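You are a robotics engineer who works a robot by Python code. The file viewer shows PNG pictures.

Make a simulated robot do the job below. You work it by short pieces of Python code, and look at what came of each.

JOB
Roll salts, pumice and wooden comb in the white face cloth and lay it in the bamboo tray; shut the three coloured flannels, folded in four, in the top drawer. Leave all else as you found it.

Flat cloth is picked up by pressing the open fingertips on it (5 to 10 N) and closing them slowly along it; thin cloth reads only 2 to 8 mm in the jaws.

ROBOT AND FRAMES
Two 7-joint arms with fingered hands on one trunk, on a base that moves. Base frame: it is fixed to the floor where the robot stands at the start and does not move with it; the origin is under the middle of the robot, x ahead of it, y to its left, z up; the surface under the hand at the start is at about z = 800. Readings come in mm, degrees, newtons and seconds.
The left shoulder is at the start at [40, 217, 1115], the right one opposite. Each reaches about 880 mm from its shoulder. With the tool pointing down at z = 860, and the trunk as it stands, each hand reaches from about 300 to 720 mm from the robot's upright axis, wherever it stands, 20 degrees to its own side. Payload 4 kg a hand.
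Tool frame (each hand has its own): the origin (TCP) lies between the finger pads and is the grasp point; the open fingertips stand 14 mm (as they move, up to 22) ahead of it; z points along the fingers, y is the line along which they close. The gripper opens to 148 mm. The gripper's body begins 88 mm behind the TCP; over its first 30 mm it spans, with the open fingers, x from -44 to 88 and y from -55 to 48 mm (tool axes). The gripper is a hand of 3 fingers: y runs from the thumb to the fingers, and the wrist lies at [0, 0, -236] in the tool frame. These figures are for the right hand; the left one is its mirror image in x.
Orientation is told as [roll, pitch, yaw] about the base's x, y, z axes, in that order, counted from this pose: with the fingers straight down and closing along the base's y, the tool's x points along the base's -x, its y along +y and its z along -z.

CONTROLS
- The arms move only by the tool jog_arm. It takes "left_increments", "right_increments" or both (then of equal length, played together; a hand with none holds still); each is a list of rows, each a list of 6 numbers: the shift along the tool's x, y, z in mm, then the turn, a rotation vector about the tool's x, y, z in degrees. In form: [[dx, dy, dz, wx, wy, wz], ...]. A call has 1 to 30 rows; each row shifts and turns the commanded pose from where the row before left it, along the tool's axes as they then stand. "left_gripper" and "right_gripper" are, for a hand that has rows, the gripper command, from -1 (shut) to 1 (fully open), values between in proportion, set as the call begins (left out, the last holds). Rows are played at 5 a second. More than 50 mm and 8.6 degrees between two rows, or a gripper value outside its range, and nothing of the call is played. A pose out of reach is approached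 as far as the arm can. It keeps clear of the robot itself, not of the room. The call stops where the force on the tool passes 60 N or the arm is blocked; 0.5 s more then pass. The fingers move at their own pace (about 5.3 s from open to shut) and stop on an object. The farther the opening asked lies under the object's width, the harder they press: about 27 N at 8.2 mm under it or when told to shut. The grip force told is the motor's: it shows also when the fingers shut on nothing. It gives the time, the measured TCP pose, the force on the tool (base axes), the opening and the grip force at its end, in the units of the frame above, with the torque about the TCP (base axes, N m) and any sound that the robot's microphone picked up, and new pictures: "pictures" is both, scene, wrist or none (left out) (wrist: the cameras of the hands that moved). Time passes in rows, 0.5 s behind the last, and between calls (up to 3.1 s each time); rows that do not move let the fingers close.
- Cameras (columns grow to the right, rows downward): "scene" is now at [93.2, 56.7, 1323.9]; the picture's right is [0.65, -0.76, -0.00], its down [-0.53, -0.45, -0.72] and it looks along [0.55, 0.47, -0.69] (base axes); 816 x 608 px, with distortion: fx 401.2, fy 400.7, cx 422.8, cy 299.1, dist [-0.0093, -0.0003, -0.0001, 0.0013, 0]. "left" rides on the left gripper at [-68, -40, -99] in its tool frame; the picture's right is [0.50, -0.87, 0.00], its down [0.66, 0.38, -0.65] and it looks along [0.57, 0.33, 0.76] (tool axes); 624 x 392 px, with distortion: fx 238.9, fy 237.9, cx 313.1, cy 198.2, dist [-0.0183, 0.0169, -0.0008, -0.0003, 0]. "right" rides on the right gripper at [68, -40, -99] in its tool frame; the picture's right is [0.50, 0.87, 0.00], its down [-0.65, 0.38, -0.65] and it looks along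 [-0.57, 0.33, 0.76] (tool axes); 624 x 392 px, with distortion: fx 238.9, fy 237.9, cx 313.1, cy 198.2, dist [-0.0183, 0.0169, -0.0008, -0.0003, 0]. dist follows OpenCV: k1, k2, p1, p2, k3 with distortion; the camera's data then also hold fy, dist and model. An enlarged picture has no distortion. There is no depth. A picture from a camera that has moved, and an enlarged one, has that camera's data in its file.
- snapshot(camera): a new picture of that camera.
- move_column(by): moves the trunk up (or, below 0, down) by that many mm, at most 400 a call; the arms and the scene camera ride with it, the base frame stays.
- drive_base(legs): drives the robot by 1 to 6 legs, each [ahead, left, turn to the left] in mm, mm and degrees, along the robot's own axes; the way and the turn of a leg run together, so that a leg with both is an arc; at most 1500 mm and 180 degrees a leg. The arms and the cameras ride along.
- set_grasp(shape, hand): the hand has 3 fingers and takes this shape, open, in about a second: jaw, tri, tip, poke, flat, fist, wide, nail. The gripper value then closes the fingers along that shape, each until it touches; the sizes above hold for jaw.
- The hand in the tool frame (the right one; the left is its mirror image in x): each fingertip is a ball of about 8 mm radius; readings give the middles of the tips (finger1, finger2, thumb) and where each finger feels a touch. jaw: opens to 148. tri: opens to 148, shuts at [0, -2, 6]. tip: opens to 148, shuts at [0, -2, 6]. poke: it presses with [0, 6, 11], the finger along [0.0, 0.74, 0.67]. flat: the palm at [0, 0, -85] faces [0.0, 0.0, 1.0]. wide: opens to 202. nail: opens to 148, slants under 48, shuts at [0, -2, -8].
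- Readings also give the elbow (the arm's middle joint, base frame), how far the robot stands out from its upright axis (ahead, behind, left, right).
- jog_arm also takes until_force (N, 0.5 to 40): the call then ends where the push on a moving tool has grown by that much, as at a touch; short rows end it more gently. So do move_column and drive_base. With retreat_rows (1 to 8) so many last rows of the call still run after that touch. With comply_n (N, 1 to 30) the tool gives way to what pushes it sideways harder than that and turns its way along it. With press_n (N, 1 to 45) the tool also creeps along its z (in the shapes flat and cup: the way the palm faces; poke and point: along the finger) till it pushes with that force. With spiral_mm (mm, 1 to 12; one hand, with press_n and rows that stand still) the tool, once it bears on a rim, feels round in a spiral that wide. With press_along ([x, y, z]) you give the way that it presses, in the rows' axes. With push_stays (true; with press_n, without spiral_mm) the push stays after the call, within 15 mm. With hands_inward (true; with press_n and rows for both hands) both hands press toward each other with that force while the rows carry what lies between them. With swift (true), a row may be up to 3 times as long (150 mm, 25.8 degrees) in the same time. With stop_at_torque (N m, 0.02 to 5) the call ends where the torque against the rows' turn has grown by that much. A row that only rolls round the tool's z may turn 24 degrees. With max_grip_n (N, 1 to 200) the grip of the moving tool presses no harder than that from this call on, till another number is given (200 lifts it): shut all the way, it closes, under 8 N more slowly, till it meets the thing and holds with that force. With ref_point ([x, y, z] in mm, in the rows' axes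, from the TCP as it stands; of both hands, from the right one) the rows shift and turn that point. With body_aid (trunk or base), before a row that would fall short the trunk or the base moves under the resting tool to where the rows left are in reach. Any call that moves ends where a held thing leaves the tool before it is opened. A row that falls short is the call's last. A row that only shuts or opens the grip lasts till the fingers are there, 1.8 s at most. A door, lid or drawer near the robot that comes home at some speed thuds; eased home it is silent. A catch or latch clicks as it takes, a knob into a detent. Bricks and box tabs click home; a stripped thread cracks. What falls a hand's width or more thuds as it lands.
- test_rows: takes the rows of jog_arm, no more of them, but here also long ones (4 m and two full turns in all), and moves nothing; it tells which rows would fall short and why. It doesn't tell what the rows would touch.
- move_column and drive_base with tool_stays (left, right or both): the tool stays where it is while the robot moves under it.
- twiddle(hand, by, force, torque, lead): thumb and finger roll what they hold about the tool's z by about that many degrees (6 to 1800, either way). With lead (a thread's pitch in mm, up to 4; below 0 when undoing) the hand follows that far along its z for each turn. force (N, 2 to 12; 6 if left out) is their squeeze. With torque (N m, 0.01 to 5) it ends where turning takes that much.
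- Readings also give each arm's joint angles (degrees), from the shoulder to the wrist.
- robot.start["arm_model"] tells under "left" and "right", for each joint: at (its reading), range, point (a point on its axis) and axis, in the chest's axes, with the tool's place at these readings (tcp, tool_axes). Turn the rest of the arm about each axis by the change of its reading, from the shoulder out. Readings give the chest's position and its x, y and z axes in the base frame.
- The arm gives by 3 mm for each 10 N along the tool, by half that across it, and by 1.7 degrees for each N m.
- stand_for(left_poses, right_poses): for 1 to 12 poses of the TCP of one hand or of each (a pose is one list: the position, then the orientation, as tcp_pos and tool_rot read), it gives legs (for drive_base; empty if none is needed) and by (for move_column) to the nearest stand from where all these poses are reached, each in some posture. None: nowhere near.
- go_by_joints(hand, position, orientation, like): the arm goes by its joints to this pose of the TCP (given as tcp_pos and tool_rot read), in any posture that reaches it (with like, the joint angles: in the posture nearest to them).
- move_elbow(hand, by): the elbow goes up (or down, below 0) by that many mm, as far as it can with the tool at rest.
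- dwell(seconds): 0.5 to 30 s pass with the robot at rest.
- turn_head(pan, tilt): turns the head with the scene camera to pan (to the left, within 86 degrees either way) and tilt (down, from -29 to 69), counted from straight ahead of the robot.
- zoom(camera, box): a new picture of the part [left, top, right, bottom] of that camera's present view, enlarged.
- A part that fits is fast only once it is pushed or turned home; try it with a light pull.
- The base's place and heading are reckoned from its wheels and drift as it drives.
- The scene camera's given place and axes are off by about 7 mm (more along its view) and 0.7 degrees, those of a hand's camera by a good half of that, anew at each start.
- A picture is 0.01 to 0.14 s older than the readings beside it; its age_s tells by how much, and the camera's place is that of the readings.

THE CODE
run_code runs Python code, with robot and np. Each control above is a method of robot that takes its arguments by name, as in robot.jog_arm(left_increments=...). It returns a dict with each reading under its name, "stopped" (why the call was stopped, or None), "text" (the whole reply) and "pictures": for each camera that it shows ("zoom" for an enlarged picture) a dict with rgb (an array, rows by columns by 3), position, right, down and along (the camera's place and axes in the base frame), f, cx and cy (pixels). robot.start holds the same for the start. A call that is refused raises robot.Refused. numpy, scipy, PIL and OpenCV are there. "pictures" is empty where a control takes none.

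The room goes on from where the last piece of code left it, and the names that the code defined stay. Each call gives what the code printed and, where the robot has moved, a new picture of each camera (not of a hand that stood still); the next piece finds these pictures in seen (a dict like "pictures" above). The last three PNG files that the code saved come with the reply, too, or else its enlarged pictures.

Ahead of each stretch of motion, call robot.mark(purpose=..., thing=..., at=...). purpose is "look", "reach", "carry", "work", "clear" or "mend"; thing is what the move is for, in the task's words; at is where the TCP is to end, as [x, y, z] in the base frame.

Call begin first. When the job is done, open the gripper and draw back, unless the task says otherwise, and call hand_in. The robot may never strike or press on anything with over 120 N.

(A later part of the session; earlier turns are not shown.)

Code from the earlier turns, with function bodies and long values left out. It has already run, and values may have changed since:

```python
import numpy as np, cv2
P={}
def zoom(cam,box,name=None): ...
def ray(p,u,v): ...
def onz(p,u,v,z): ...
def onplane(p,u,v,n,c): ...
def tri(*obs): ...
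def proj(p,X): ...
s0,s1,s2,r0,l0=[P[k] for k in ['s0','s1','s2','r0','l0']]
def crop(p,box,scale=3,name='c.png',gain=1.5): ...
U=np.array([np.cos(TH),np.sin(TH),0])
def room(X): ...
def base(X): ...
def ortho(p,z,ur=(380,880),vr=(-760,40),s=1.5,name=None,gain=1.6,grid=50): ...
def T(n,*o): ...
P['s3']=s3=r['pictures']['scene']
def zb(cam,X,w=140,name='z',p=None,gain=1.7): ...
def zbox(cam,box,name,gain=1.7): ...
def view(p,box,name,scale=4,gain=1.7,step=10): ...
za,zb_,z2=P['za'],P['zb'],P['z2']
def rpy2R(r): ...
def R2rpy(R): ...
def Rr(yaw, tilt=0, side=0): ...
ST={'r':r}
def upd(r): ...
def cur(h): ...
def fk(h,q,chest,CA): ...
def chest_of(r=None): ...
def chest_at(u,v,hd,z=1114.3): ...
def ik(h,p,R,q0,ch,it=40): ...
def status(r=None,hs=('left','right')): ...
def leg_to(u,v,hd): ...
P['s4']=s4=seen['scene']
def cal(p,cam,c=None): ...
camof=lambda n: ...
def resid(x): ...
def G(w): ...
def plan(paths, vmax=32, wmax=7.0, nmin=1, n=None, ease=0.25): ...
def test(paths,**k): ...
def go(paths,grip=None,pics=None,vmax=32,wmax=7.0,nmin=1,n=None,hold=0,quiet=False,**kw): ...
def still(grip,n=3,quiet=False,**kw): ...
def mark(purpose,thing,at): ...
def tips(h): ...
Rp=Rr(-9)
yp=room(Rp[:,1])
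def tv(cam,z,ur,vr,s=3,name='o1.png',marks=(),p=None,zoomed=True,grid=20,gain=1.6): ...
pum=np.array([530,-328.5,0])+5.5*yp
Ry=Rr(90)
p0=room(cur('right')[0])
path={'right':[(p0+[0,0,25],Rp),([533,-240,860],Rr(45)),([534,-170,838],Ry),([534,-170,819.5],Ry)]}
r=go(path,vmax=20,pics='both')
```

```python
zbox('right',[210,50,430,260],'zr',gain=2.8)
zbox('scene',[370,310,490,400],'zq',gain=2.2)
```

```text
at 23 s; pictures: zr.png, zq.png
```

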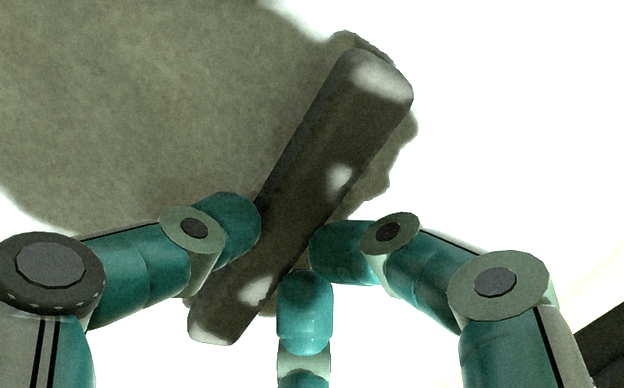

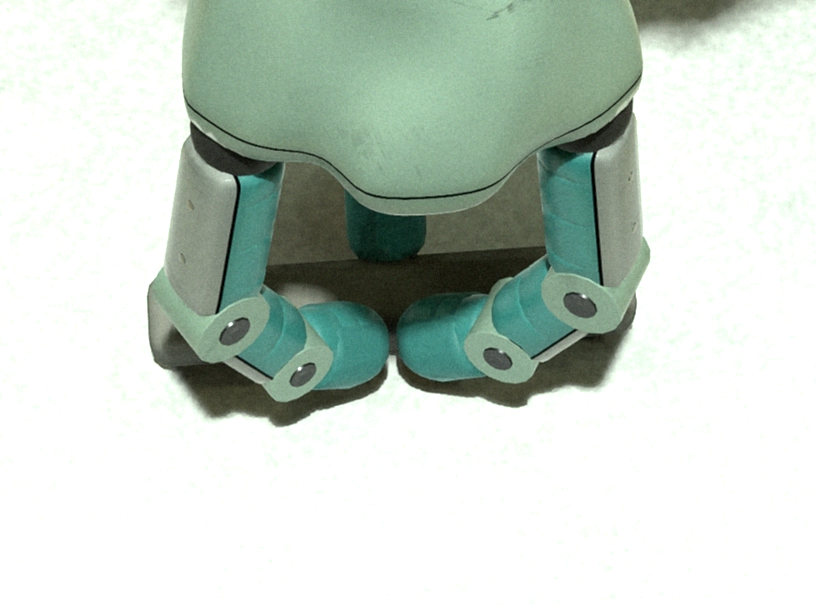

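```python
s4c=cal(s4,'scene');s3c=cal(s3,'scene');zac=cal(za,'scene');zbc=cal(zb_,'scene');s0c=cal(s0,'scene')
mark('clear','pumice',[545,-200,870])
r=still({'right':44},n=4,quiet=True)
Rs=Rr(97.5,tilt=6);ys=room(Rs[:,1])
sal=np.array([698,-467,0])+5.5*np.array([ys[0],ys[1],0])
path={'right':[([533,-170,850],Ry),([580,-290,872],None),(sal+[-22,12,856],Rs)]}
test(path,vmax=30)
mark('reach','salts',sal+[0,0,817])
r=go(path,vmax=30,pics='both')
print(tips('right'))
q=zbox('scene',[340,270,540,420],'zq')
tv('right',812,(620,780),(-560,-380),s=4,name='o1.png',marks=[sal])
```

```text
14 rows; every row is in reach
right 
right model: err 0.3 elbow min [ 413.4 -608.8 1086.2] max [ 514.7 -448.5 1121.7] q end [  91.   62.  -97.   92. -122.   96.    4.]
t 28.7 stopped: None
right tcp [ 669.4 -457.8  850.9] z [0.1, -0.01, -1.0] y [-0.99, -0.13, -0.1] F [-0.1  0.8 -0.7] w 43.9 gf 0.0 elb [ 410.4 -612.2 1114. ] q [  91.   63.  -96.   93. -123.   96.    4.]
robot [  87.3 -135.4] hd 9.6 chest z 1114.3 out [620.0, 280.0, 440.0, 600.0]
[[ 658.  -485.9  844.5]
 [ 652.  -432.6  842.9]
 [ 699.9 -454.   847.6]]
at 29 s; pictures: scene, right, zq.png, o1.png
```

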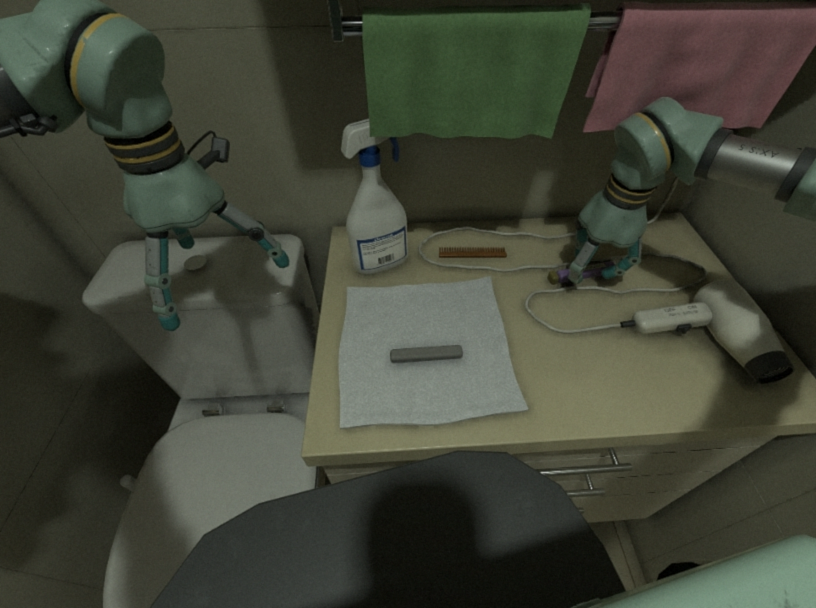

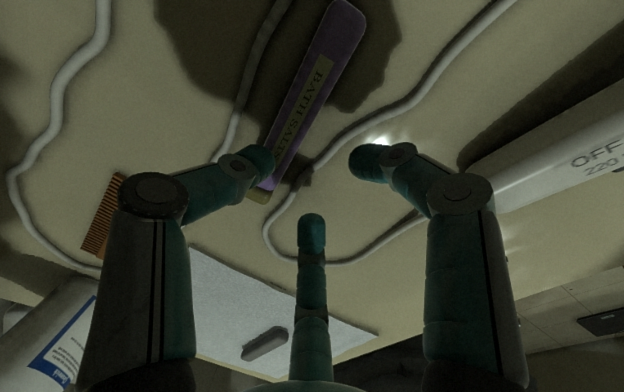

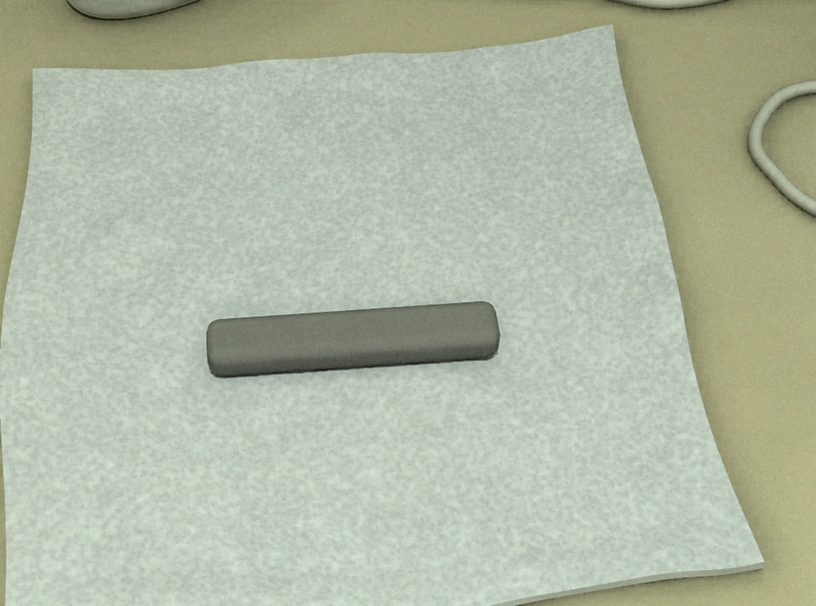

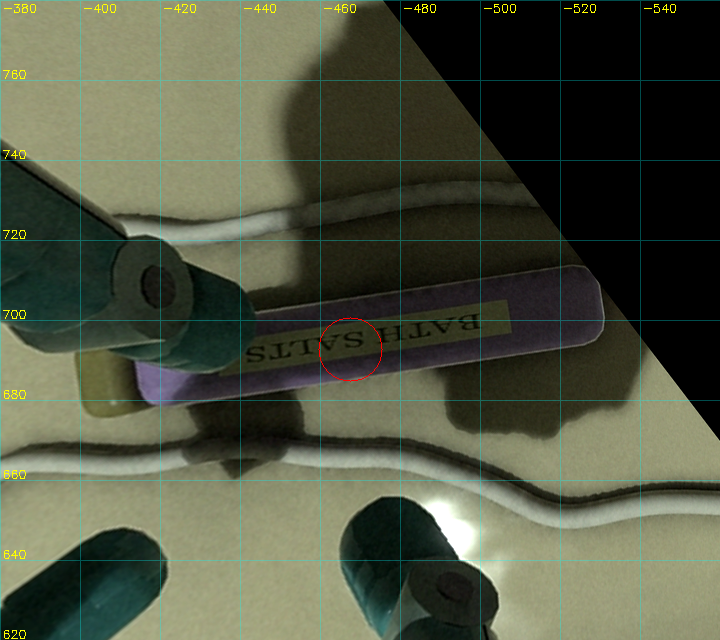

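```python
P['s5']=s5=seen['scene']
qa=cal(zbox('scene',[320,0,600,209],'za5'),'scene');qb=cal(zbox('scene',[560,0,816,191],'zb5'),'scene')
tv('scene',810,(420,620),(-320,-20),s=3,name='o1.png')
```

```text
at 29 s; pictures: za5.png, zb5.png, o1.png
```

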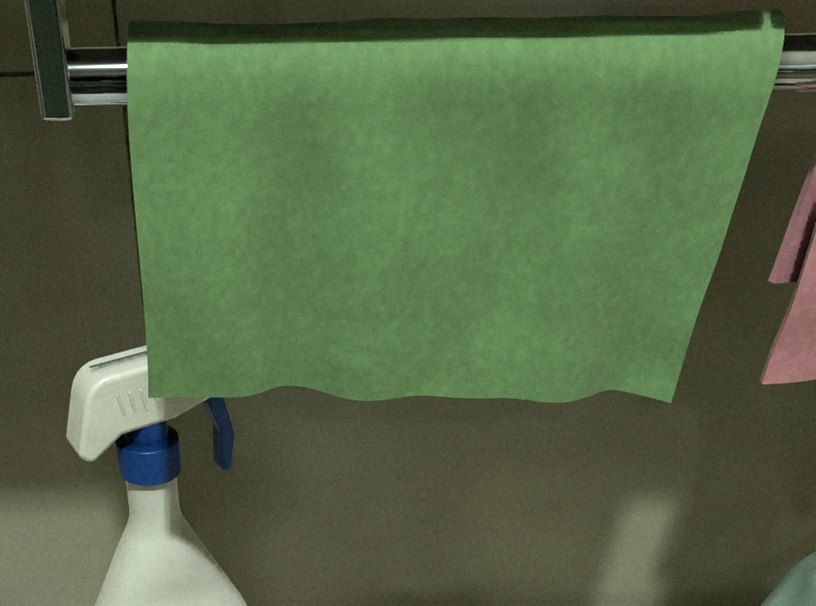

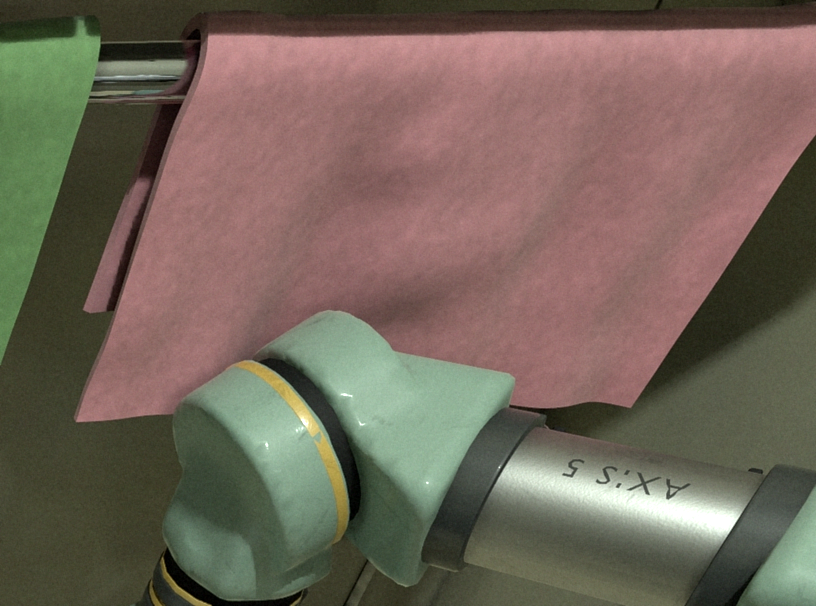

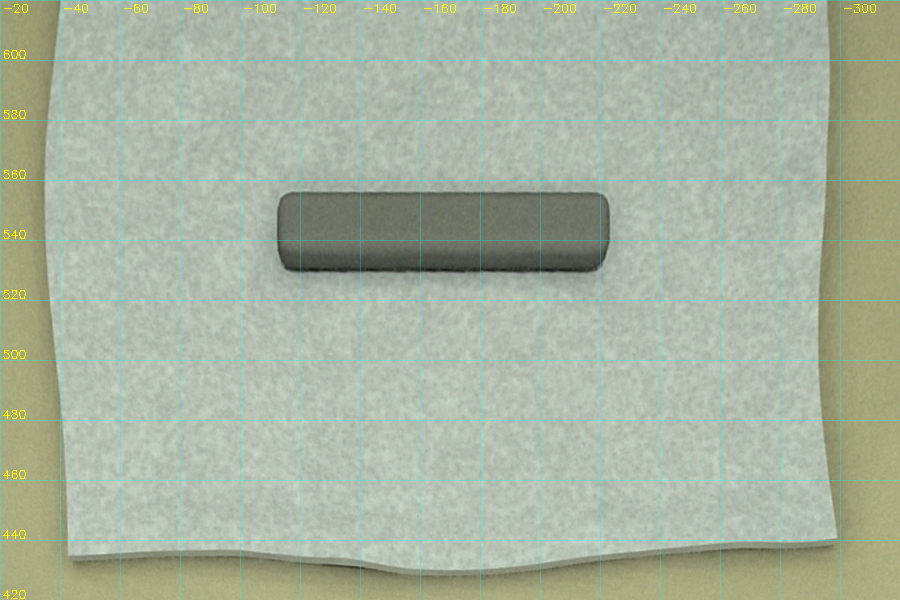

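```python
z2c=cal(z2,'scene')
T('green bl',(s0c,728,181),(zac,326,408),(z2c,128,420),(qa,149,398))
T('green br',(zac,692,384),(z2c,421,372),(qa,671,402))
T('pink bl',(zbc,97,391),(z2c,461,354),(qb,76,421))
T('pink br',(zbc,438,358),(qb,631,407))
T('pink back bl',(zbc,92,319),(z2c,448,304),(qb,84,311))
T('bracket',(s0c,757,87),(zac,273,212),(z2c,52,269),(qa,73,120))
T('spray nozzle',(zac,255,403),(qa,80,364))
T('spray collar',(zac,303,483),(qa,149,485),(z2c,122,483))
s4c=cal(s4,'scene')
print('rail', [room(onplane(qa,100,v,U,722)) for v in (48,105)])
```

```text
green bl [ 687.  -107.8 1083.9] [0.5, 0.6, 1.5, 0.7]
green br [ 681.3 -339.9 1074.9] [0.6, 0.7, 0.3]
pink bl [ 688.3 -382.5 1078.8] [0.3, 0.7, 0.8]
pink br [ 675.5 -614.6 1081.1] [0.7, 0.7]
pink back bl [ 713.7 -384.7 1112.8] [0.3, 0.9, 0.8]
bracket [ 697.6  -90.  1186.7] [1.4, 0.6, 1.1, 0.6]
spray nozzle [ 767.5  -72.4 1060.5] [2.6, 2.6]
spray collar [774.6 -97.8 993.6] [1.8, 1.2, 2.7]
rail [array([ 722. , -101.8, 1203. ]), array([ 722. ,  -99.4, 1184.5])]
at 29 s; pictures: none, as the robot has not moved
```

```python
Rs=Rr(97.5,tilt=2);ys=room(Rs[:,1])
sal=np.array([696.5,-467,0])+6*np.array([ys[0],ys[1],0])
mark('reach','salts',sal+[0,0,817.5])
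r=go({'right':[(sal+[-2,0,836],Rs),(sal+[0,0,817.5],Rs)]},grip={'right':41},vmax=9,until_force=4)
print(tips('right'))
if not r['stopped']:
    r=still({'right':25},n=5,max_grip_n=10,pics=None) if False else still({'right':25},n=5,max_grip_n=10)
    print(r['right_fingertips']);print(tips('right'))
```

```text
t 31.2 stopped: None
right tcp [ 691.2 -467.5  817.6] z [0.04, 0.0, -1.0] y [-0.99, -0.13, -0.04] F [-0.2  1.3  0.2] w 40.3 gf 0.1 elb [ 430.8 -592.6 1100. ] q [  87.   58.  -96.   82. -120.   94.   -3.]
robot [  87.3 -135.4] hd 9.6 chest z 1114.3 out [620.0, 280.0, 440.0, 580.0]
[[ 681.  -495.   811. ]
 [ 673.6 -444.1  810.5]
 [ 719.9 -463.8  813.3]]
t 33.6 stopped: None
right tcp [ 691.2 -467.6  817.7] z [0.04, 0.0, -1.0] y [-0.99, -0.13, -0.04] F [-0.   1.1  1. ] w 26.0 gf 1.8 elb [ 430.8 -592.6 1100. ] q [  87.   58.  -96.   82. -120.   94.   -3.]
robot [  87.3 -135.4] hd 9.6 chest z 1114.3 out [620.0, 280.0, 440.0, 580.0]
  > right_touch: [[12.5, 4.0, 4.3], [-12.3, 4.3, 3.7], [0.1, -16.0, 5.7]]
[[13.5, 9.2, 3.4], [-13.2, 10.2, 3.6], [-0.5, -23.0, 5.7]]
[[ 684.  -482.2  814. ]
 [ 679.5 -455.9  813.6]
 [ 714.2 -464.   812.9]]
at 34 s; pictures: scene, right
```

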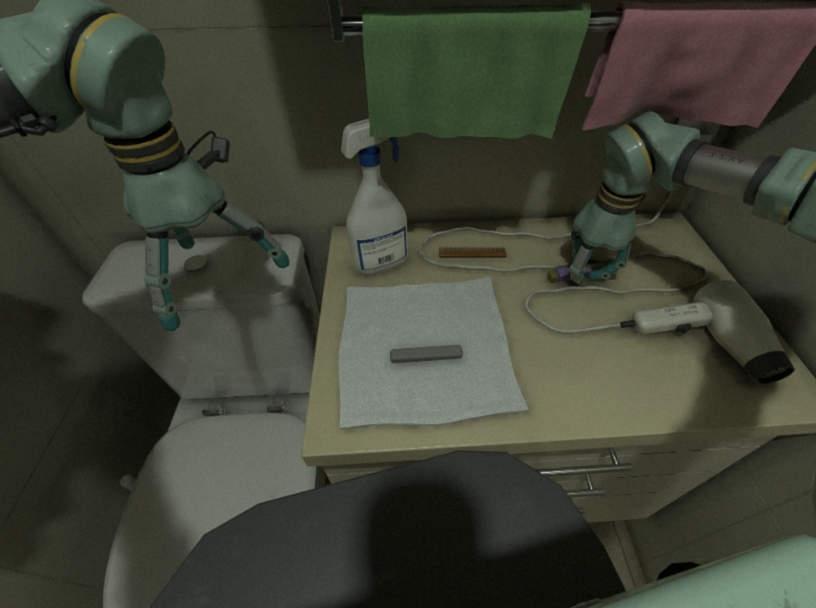

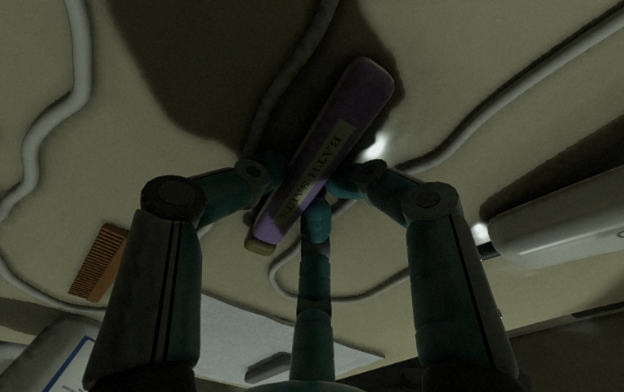

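```python
r=go({'right':[(sal+[0,0,814],Rs)]},n=2,quiet=True)
r=still({'right':21},n=3,max_grip_n=10)
print(r['right_fingertips']);print(tips('right'))
zbox('right',[210,40,450,270],'zr',gain=2.8)
```

```text
t 35.7 stopped: None
right tcp [ 690.7 -467.4  815.4] z [0.03, 0.0, -1.0] y [-0.99, -0.13, -0.03] F [0.8 0.3 4. ] w 23.8 gf 9.6 elb [ 431.  -591.6 1099. ] q [  87.   58.  -96.   81. -120.   94.   -3.]
robot [  87.3 -135.4] hd 9.6 chest z 1114.3 out [620.0, 280.0, 440.0, 580.0]
  > right_touch: [[6.0, 4.5, 3.0], [-6.0, 4.5, 2.2], [0.4, -14.8, 5.4]]
[[6.5, 10.1, 1.8], [-7.4, 10.2, 2.4], [-0.3, -21.5, 6.6]]
[[ 681.6 -475.1  813.3]
 [ 679.7 -461.4  812.6]
 [ 712.1 -464.2  809.6]]
at 36 s; pictures: scene, zr.png
```

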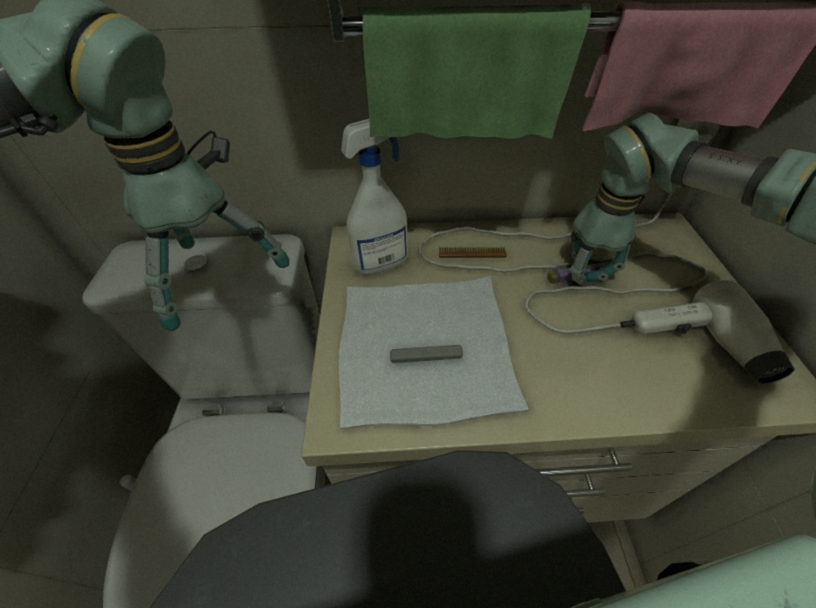

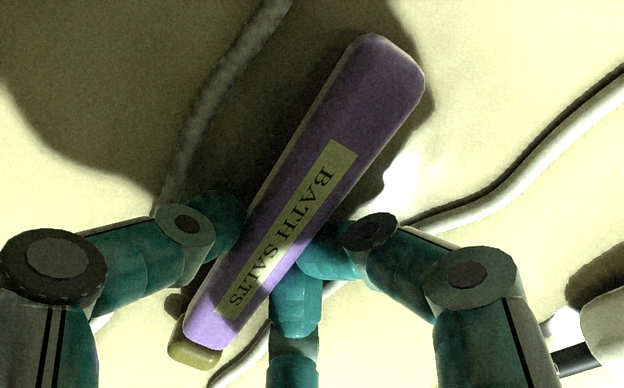

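```python
CMD={}
_cur=cur
def meas(h):
    r=ST['r'];return np.array(r[h+'_tcp_pos'],float),rpy2R(r[h+'_tool_rot'])
def cur(h):
    return CMD[h] if h in CMD else meas(h)
def go(paths,grip=None,pics=None,vmax=32,wmax=7.0,nmin=1,n=None,hold=0,quiet=False,**kw):
    rows,poses=plan(paths,vmax,wmax,nmin,n)
    for h in rows: rows[h]+=[[0.]*6]*hold
    N=len(next(iter(rows.values())))
    nc=int(np.ceil(N/30));per=int(np.ceil(N/nc))
    for a in range(0,N,per):
        args={h+'_increments':v[a:a+per] for h,v in rows.items()}
        if grip and a==0:
            for h,w in grip.items(): args[h+'_gripper']=G(w)
        if pics and a+per>=N: args['pictures']=pics
        r=upd(robot.jog_arm(**args,**kw))
        if r['stopped']: break
    for h in rows:
        CMD.pop(h,None)
        # under load the measured pose lags the commanded one: keep the commanded one
        if not r['stopped'] and 'press_n' not in kw and 'comply_n' not in kw and np.linalg.norm(r[h+'_contact_force'])>2.5: CMD[h]=poses[h][-1]
    if not quiet: status(r,list(rows))
    return r
CMD['right']=(base(sal+[0,0,814]),Rs)
Rt=Rr(90,tilt=20)
path={'right':[(sal+[-4,0,838],Rs),([600,-360,868],Rr(94,tilt=10)),([516,-175,858],Rt),([515,-169,840],Rt)]}
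test(path,vmax=24)
mark('carry','salts',[516,-169,824])
r=go(path,vmax=24,pics='both')
print(r['right_fingertips']);print(tips('right'))
zbox('right',[180,40,450,270],'zr',gain=2.2)
```

```text
20 rows; every row is in reach
right 
right model: err 0.3 elbow min [ 411.4 -611.1 1087.2] max [ 518.9 -434.  1115.6] q end [  86.   30.  -97.  133. -155.  115.   76.]
t 40.5 stopped: None
right tcp [ 514.3 -168.2  839.5] z [0.34, 0.0, -0.94] y [-0.94, -0.0, -0.34] F [-0.  -0.6 -0.6] w 22.6 gf 4.4 elb [ 519.4 -432.4 1089. ] q [  86.   29.  -98.  134. -156.  116.   77.]
robot [  87.3 -135.4] hd 9.6 chest z 1113.9 out [620.0, 280.0, 440.0, 430.0]
  > right_touch: [[7.1, 4.4, 4.0], [-7.9, 4.2, 3.6], [-0.5, -16.1, 7.0]]
[[8.0, 9.6, 3.2], [-8.0, 11.0, 2.4], [0.3, -21.7, 6.2]]
[[ 506.4 -176.2  833.2]
 [ 504.8 -160.2  833.5]
 [ 536.8 -168.4  841.1]]
at 41 s; pictures: scene, right, zr.png
```

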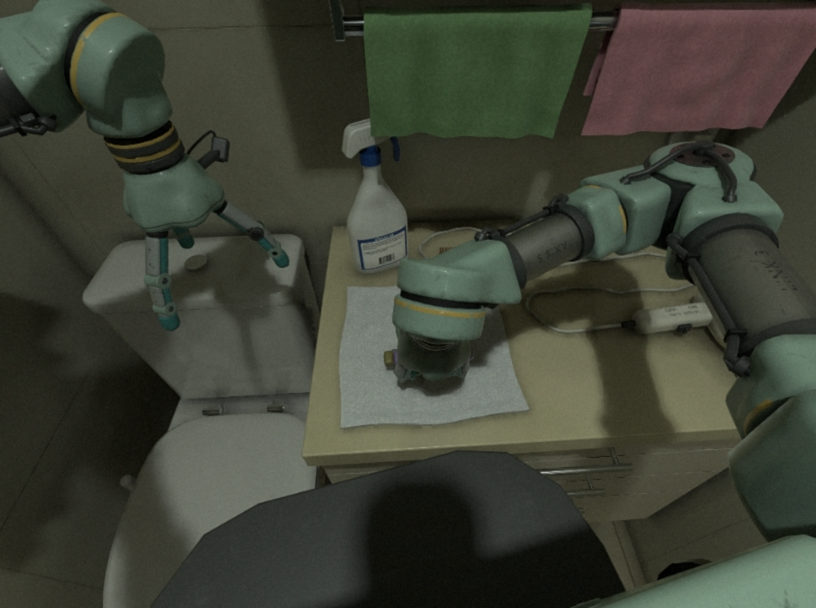

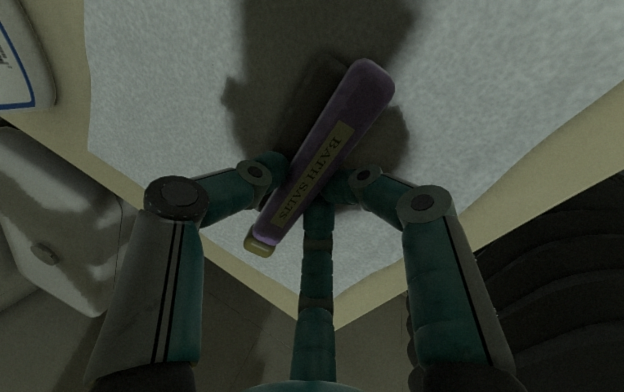

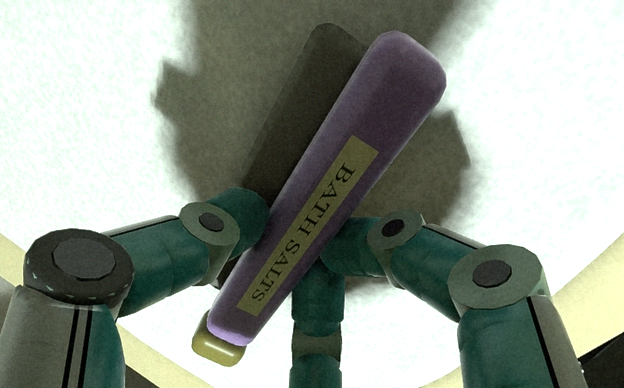

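```python
r=go({'right':[([516.5,-169,821.5],Rt)]},vmax=5,until_force=3)
print(tips('right'))
mark('clear','salts',[516,-175,875])
r=still({'right':40},n=3,quiet=True)
r=go({'right':[([512,-169,845],Rt),([560,-230,880],Rr(88,tilt=6))]},vmax=25)
q=zbox('scene',[340,290,500,410],'zq')
tv('right',815,(460,600),(-260,-80),s=4,name='o1.png')
```

```text
t 42.1 stopped: stopped in row 6 (right hand): the force on the tool changed by as much as was asked; the commanded pose now lies on the row's line, as far along as the tool got
right tcp [ 515.8 -168.2  829.7] z [0.34, 0.0, -0.94] y [-0.94, -0.0, -0.34] F [-1.   0.4  0.1] w 23.2 gf 5.6 elb [ 519.4 -432.4 1083. ] q [  85.   29.  -98.  134. -157.  115.   77.]
robot [  87.3 -135.4] hd 9.6 chest z 1113.2 out [620.0, 280.0, 440.0, 440.0]
  > right_touch: [[7.9, 4.1, 3.5], [-8.1, 4.6, 3.8], [-0.3, -16.3, 5.8]]
[[ 507.9 -176.2  823.4]
 [ 506.2 -160.3  823.7]
 [ 538.3 -168.4  831.3]]
t 45.3 stopped: None
right tcp [ 560.1 -230.1  880. ] z [0.1, -0.0, -1.0] y [-0.99, 0.04, -0.1] F [-0.2  0.1 -1.4] w 40.7 gf 0.1 elb [ 492.4 -507.  1112. ] q [  90.   42.  -89.  120. -132.  111.   54.]
robot [  87.3 -135.4] hd 9.6 chest z 1113.2 out [620.0, 280.0, 440.0, 500.0]
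at 45 s; pictures: scene, right, zq.png, o1.png
```

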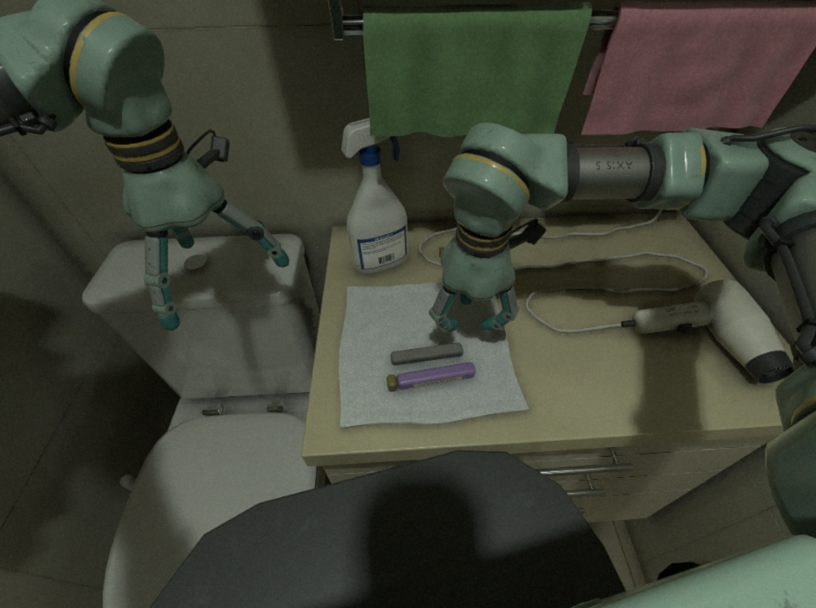

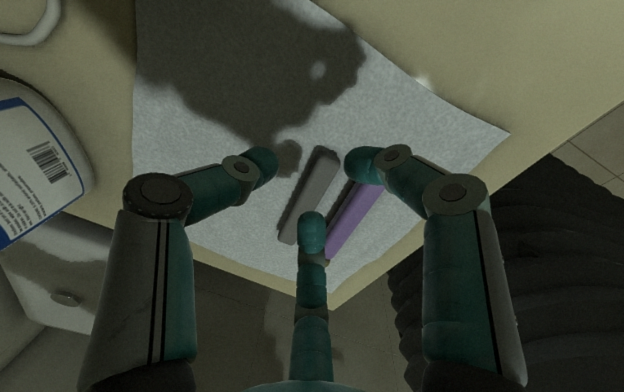

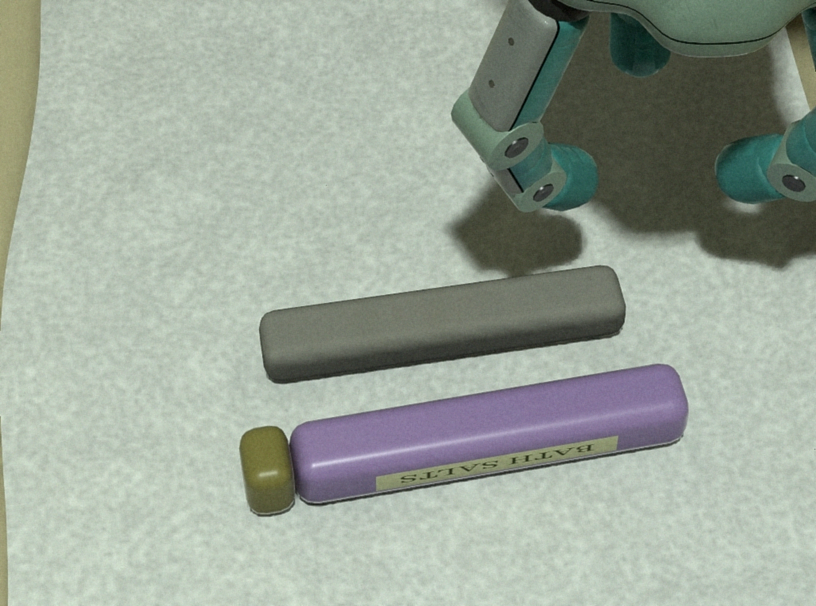

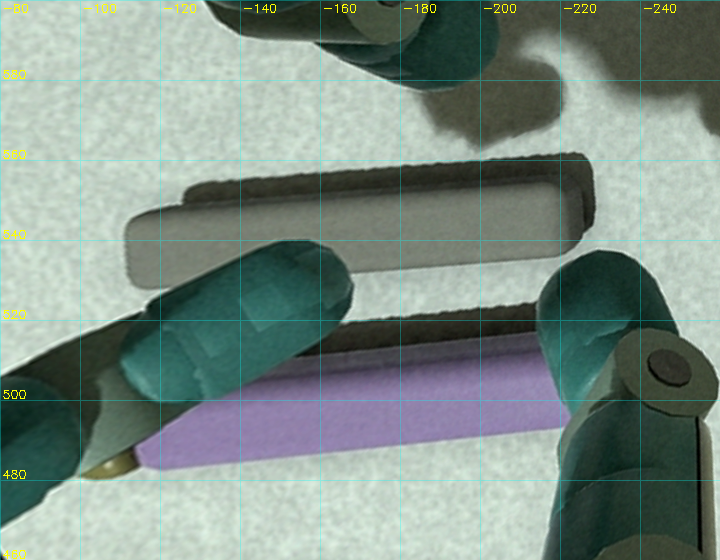

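```python
Rt=Rr(90,tilt=20)
path={'right':[([497,-172,858],Rt),([490,-168,825.5],Rt)]}
test(path,vmax=20)
mark('work','salts against the pumice',[521,-168,825.5])
r=go(path,grip={'right':52},vmax=18,quiet=True)
print(tips('right'),r['right_contact_force'])
r=go({'right':[([521,-168,825.5],Rt)]},vmax=6,until_force=5)
print(tips('right'))
```

```text
8 rows; every row is in reach
right 
right model: err 0.2 elbow min [ 495.4 -500.  1077.9] max [ 521.9 -422.  1110.1] q end [  85.   28. -100.  137. -159.  117.   81.]
[[ 476.6 -197.3  813.4]
 [ 476.4 -138.3  813.5]
 [ 525.1 -168.9  831.4]] [-0.2, 0.1, 0.2]
t 49.7 stopped: None
right tcp [ 521.  -168.5  825.8] z [0.34, 0.0, -0.94] y [-0.94, -0.0, -0.34] F [-1.2  1.3 -0.8] w 52.3 gf 0.0 elb [ 519.2 -433.3 1091. ] q [  87.   30. -101.  132. -155.  111.   79.]
robot [  87.3 -135.4] hd 9.6 chest z 1115.1 out [620.0, 280.0, 440.0, 440.0]
[[ 507.1 -197.5  813.7]
 [ 506.9 -138.5  814.2]
 [ 555.7 -169.1  831.9]]
at 50 s; pictures: scene, right
```

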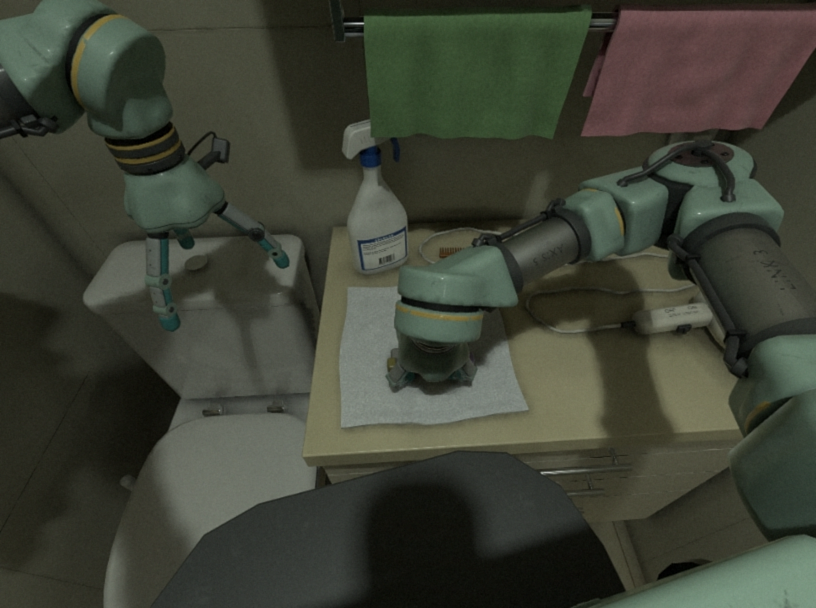

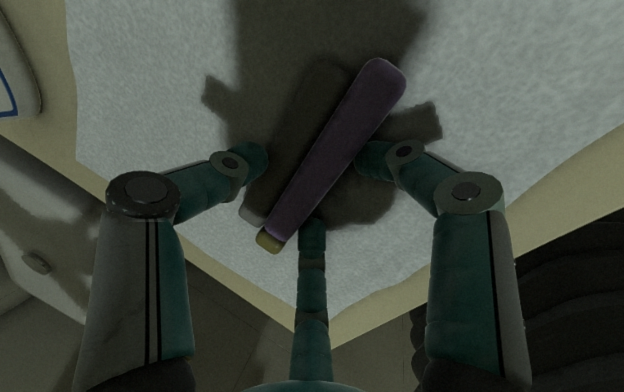

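```python
print('wrist top',room(onplane(qb,335,311,U,635)),'forearm top',room(onplane(qb,640,440,U,540)))
mark('reach','wooden comb',[772,-279,806])
r=go({'right':[([516,-169,848],Rt),([640,-255,868],Rr(86,tilt=14))]},vmax=28,quiet=True)
r=upd(robot.set_grasp(shape='nail',hand='right'));status(r,['right']);print(r['right_fingertips'])
tv('scene',812,(440,620),(-290,-50),s=3.5,name='o1.png')
```

```text
wrist top [ 635.  -439.  1140.7] forearm top [ 540. -489. 1138.]
t 52.8 stopped: None
right tcp [ 639.2 -255.8  868.7] z [0.25, 0.0, -0.97] y [-0.97, 0.07, -0.25] F [-0.7 -0.   0.1] w 138.8 gf 0.1 elb [ 484.9 -520.6 1117. ] q [  91.   44.  -94.  112. -136.  100.   52.]
robot [  87.3 -135.4] hd 9.6 chest z 1115.1 out [620.0, 280.0, 440.0, 520.0]
[[70.1, 40.5, 5.7], [-70.4, 40.9, 5.4], [-0.6, -81.1, 6.1]]
at 53 s; pictures: scene, right, o1.png
```

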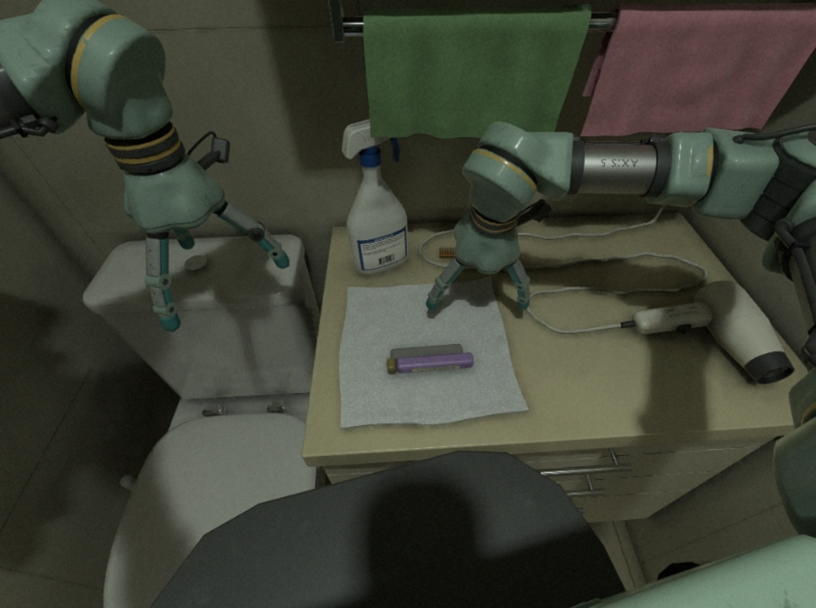

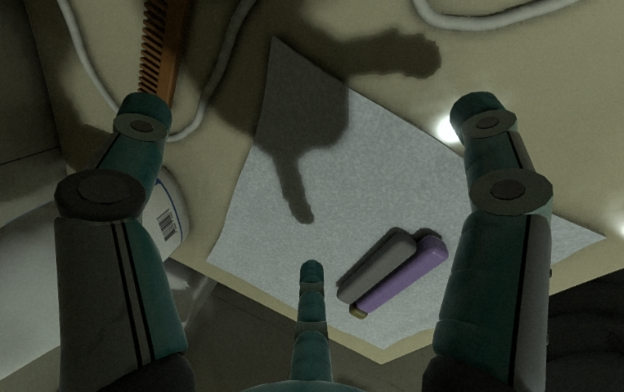

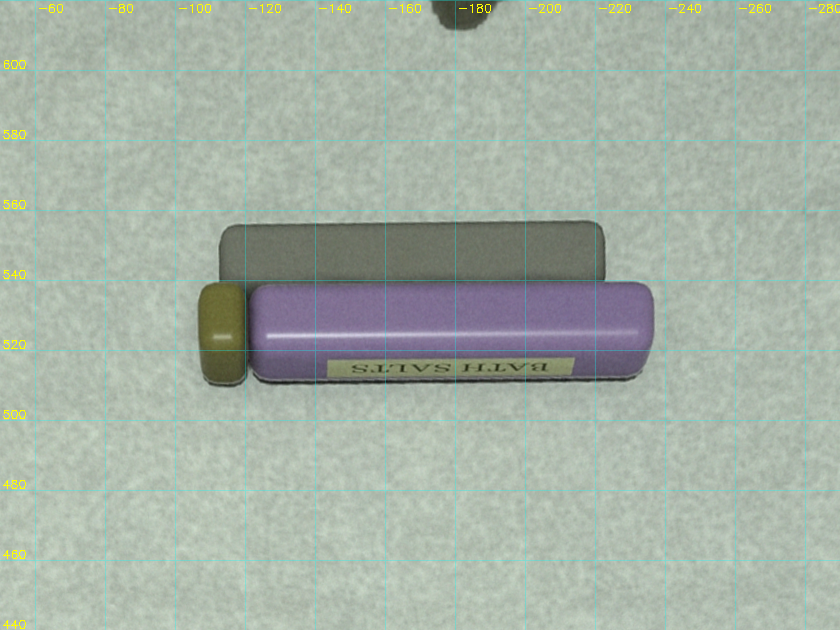

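```python
Rc=Rr(85.4)
path={'right':[([735,-277,842],Rr(85.4,tilt=12)),([767,-279,832],Rr(85.4,tilt=4))]}
test({'right':path['right']+[([769,-279,802],Rc)]})
r=go(path,grip={'right':44},n=19,pics='both')
print(r['right_fingertips']);print(tips('right'))
tv('right',806,(700,860),(-370,-190),s=4,name='o1.png',marks=tips('right'),gain=2.5)
```

```text
7 rows; every row is in reach
right 
right model: err 0.0 elbow min [ 486.6 -517.1 1081.7] max [ 524.9 -407.7 1113.7] q end [  85.   25.  -96.   49. -118.   97.    9.]
t 57.3 stopped: None
right tcp [ 767.7 -279.9  831. ] z [0.06, -0.0, -1.0] y [-0.99, 0.08, -0.06] F [-0.5  0.4 -0.3] w 42.4 gf 0.0 elb [ 518.9 -438.4 1100. ] q [  88.   30.  -95.   62. -121.   97.   16.]
robot [  87.3 -135.4] hd 9.6 chest z 1115.1 out [720.0, 280.0, 440.0, 440.0]
[[25.5, 15.3, -7.8], [-26.8, 14.9, -7.9], [0.5, -30.6, -8.3]]
[[ 750.  -304.1  837.7]
 [ 754.4 -252.   838. ]
 [ 797.5 -282.7  841.3]]
at 58 s; pictures: scene, right, o1.png
```

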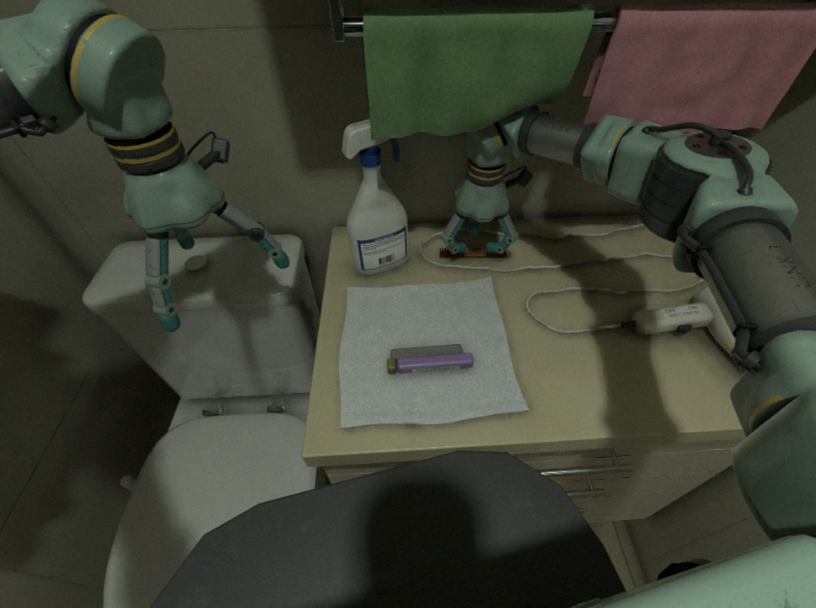

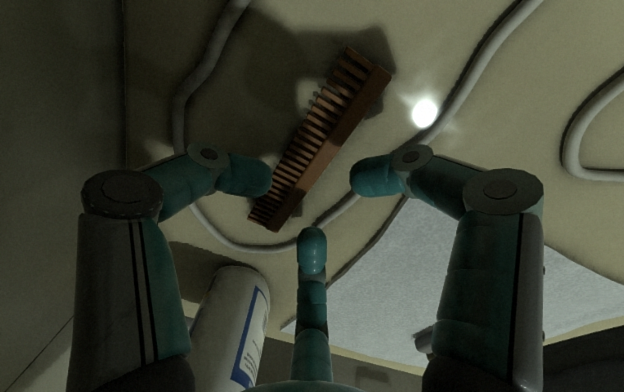

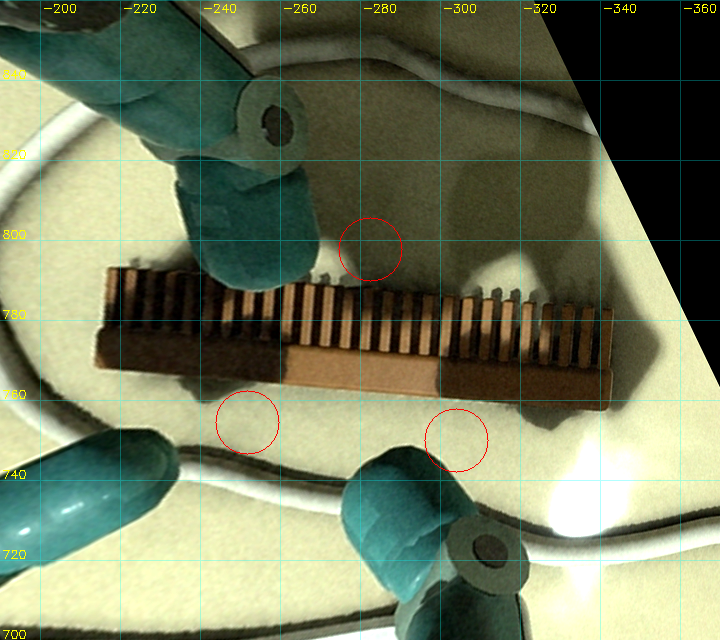

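```python
r=go({'right':[([768,-277.5,816],Rc),([768,-277.5,796],Rc)]},grip={'right':49},vmax=5,until_force=3,pics='wrist')
print(r['right_fingertips']);print(tips('right'))
```

```text
t 62.7 stopped: stopped in row 9 (right hand): the force on the tool changed by as much as was asked; the commanded pose now lies on the row's line, as far along as the tool got
right tcp [ 768.6 -276.6  800.9] z [0.0, 0.0, -1.0] y [-1.0, 0.08, -0.0] F [ 0.7 -0.1  0.9] w 49.1 gf 0.0 elb [ 523.6 -415.9 1083. ] q [  85.   27.  -95.   53. -119.   97.   12.]
robot [  87.3 -135.4] hd 9.6 chest z 1115.1 out [720.0, 280.0, 440.0, 420.0]
  > right_touch: [[24.3, 15.6, 1.7], [-22.6, 18.1, 1.3], -]
[[27.9, 15.9, -8.3], [-28.2, 15.9, -7.4], [-0.4, -32.1, -7.6]]
[[ 750.4 -303.1  809.1]
 [ 755.1 -247.2  808.4]
 [ 800.6 -278.9  808.6]]
at 63 s; pictures: scene, right
```

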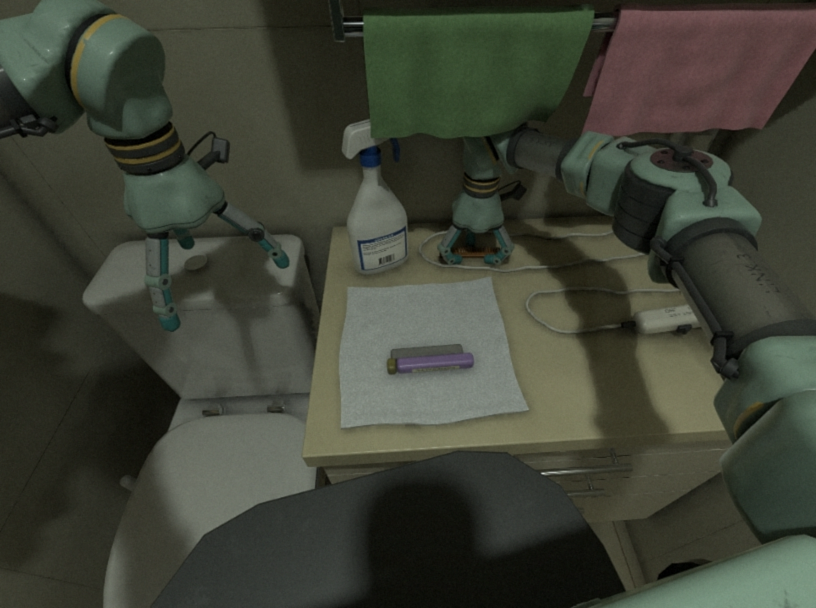

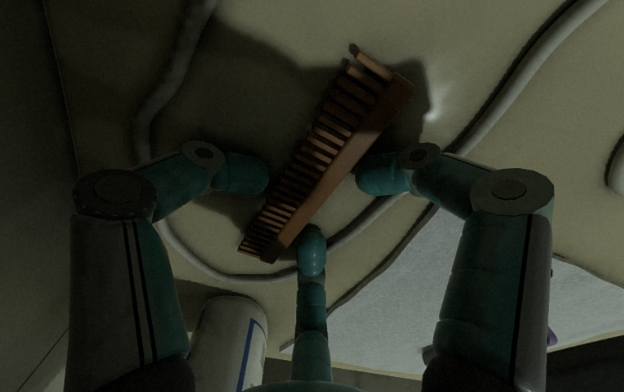

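```python
r=still({'right':0},n=7,max_grip_n=5,press_n=3,pictures='wrist')
print(r['right_fingertips']);print(tips('right'))
zbox('right',[180,40,450,290],'zr',gain=3.2)
```

```text
t 66.4 stopped: None
right tcp [ 769.2 -276.5  800.1] z [0.01, 0.0, -1.0] y [-1.0, 0.09, -0.01] F [ 0.7 -0.1  3.1] w 29.3 gf 5.2 elb [ 523.6 -415.9 1082. ] q [  85.   27.  -95.   53. -119.   96.   12.]
robot [  87.3 -135.4] hd 9.6 chest z 1115.1 out [720.0, 280.0, 440.0, 420.0]
  > right_touch: [[9.2, -1.6, -4.0], [-3.2, -0.8, -2.4], [0.9, -26.7, -3.8]]
[[11.1, 6.6, -10.2], [-5.3, 5.5, -7.3], [-0.4, -32.1, -7.6]]
[[ 761.6 -287.1  810.2]
 [ 764.2 -270.8  807.4]
 [ 801.2 -278.9  807.9]]
at 66 s; pictures: scene, right, zr.png
```

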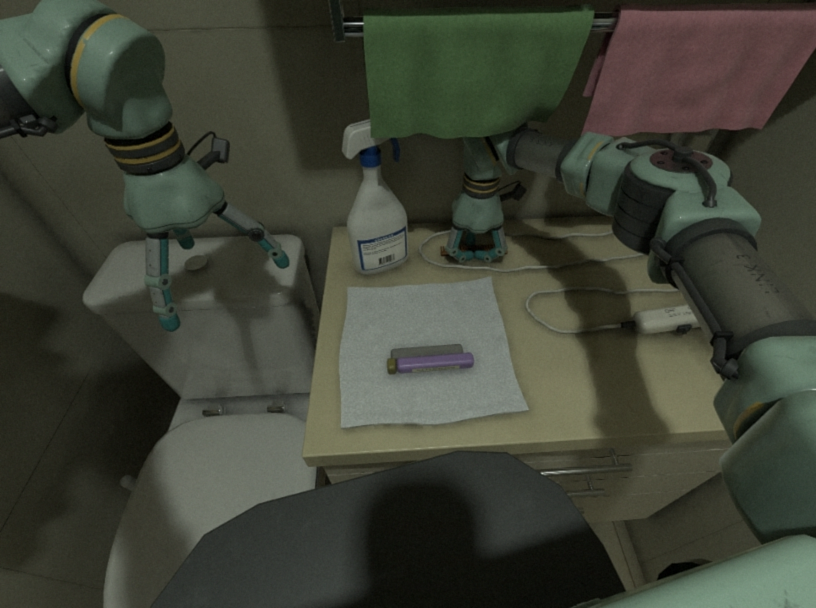

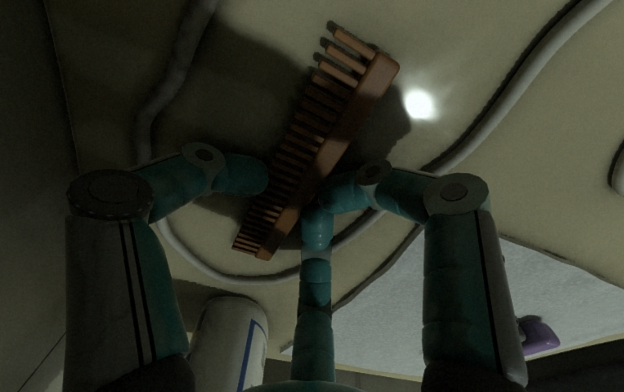

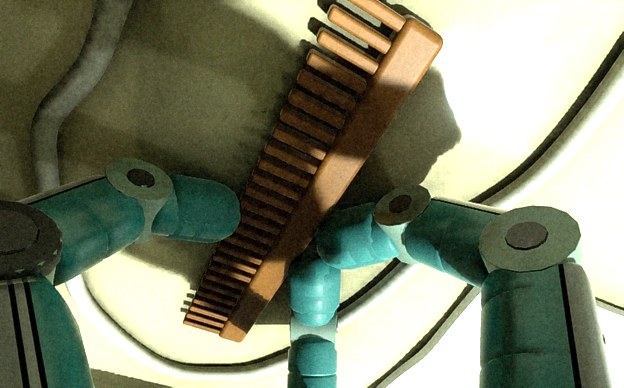

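```python
mark('carry','wooden comb',[528,-168,824])
r=go({'right':[([767,-276.5,822],Rc)]},vmax=6,pics='wrist')
print(r['right_fingertips']);print(tips('right'))
zbox('right',[180,20,450,290],'zr',gain=3)
```

```text
t 68.4 stopped: None
right tcp [ 765.9 -276.5  820.5] z [-0.01, -0.01, -1.0] y [-1.0, 0.08, 0.01] F [ 0.   1.  -0.6] w 29.3 gf 5.1 elb [ 524. -418. 1096.] q [  87.   27.  -96.   54. -118.   99.   11.]
robot [  87.3 -135.4] hd 9.6 chest z 1115.1 out [720.0, 280.0, 440.0, 420.0]
  > right_touch: [-, [-4.1, -0.1, -2.8], [0.4, -26.8, -6.3]]
[[11.1, 6.6, -10.2], [-5.3, 5.5, -7.3], [0.1, -32.1, -6.8]]
[[ 758.5 -287.   830.8]
 [ 761.  -270.8  827.8]
 [ 798.  -279.3  827.1]]
at 68 s; pictures: scene, right, zr.png
```

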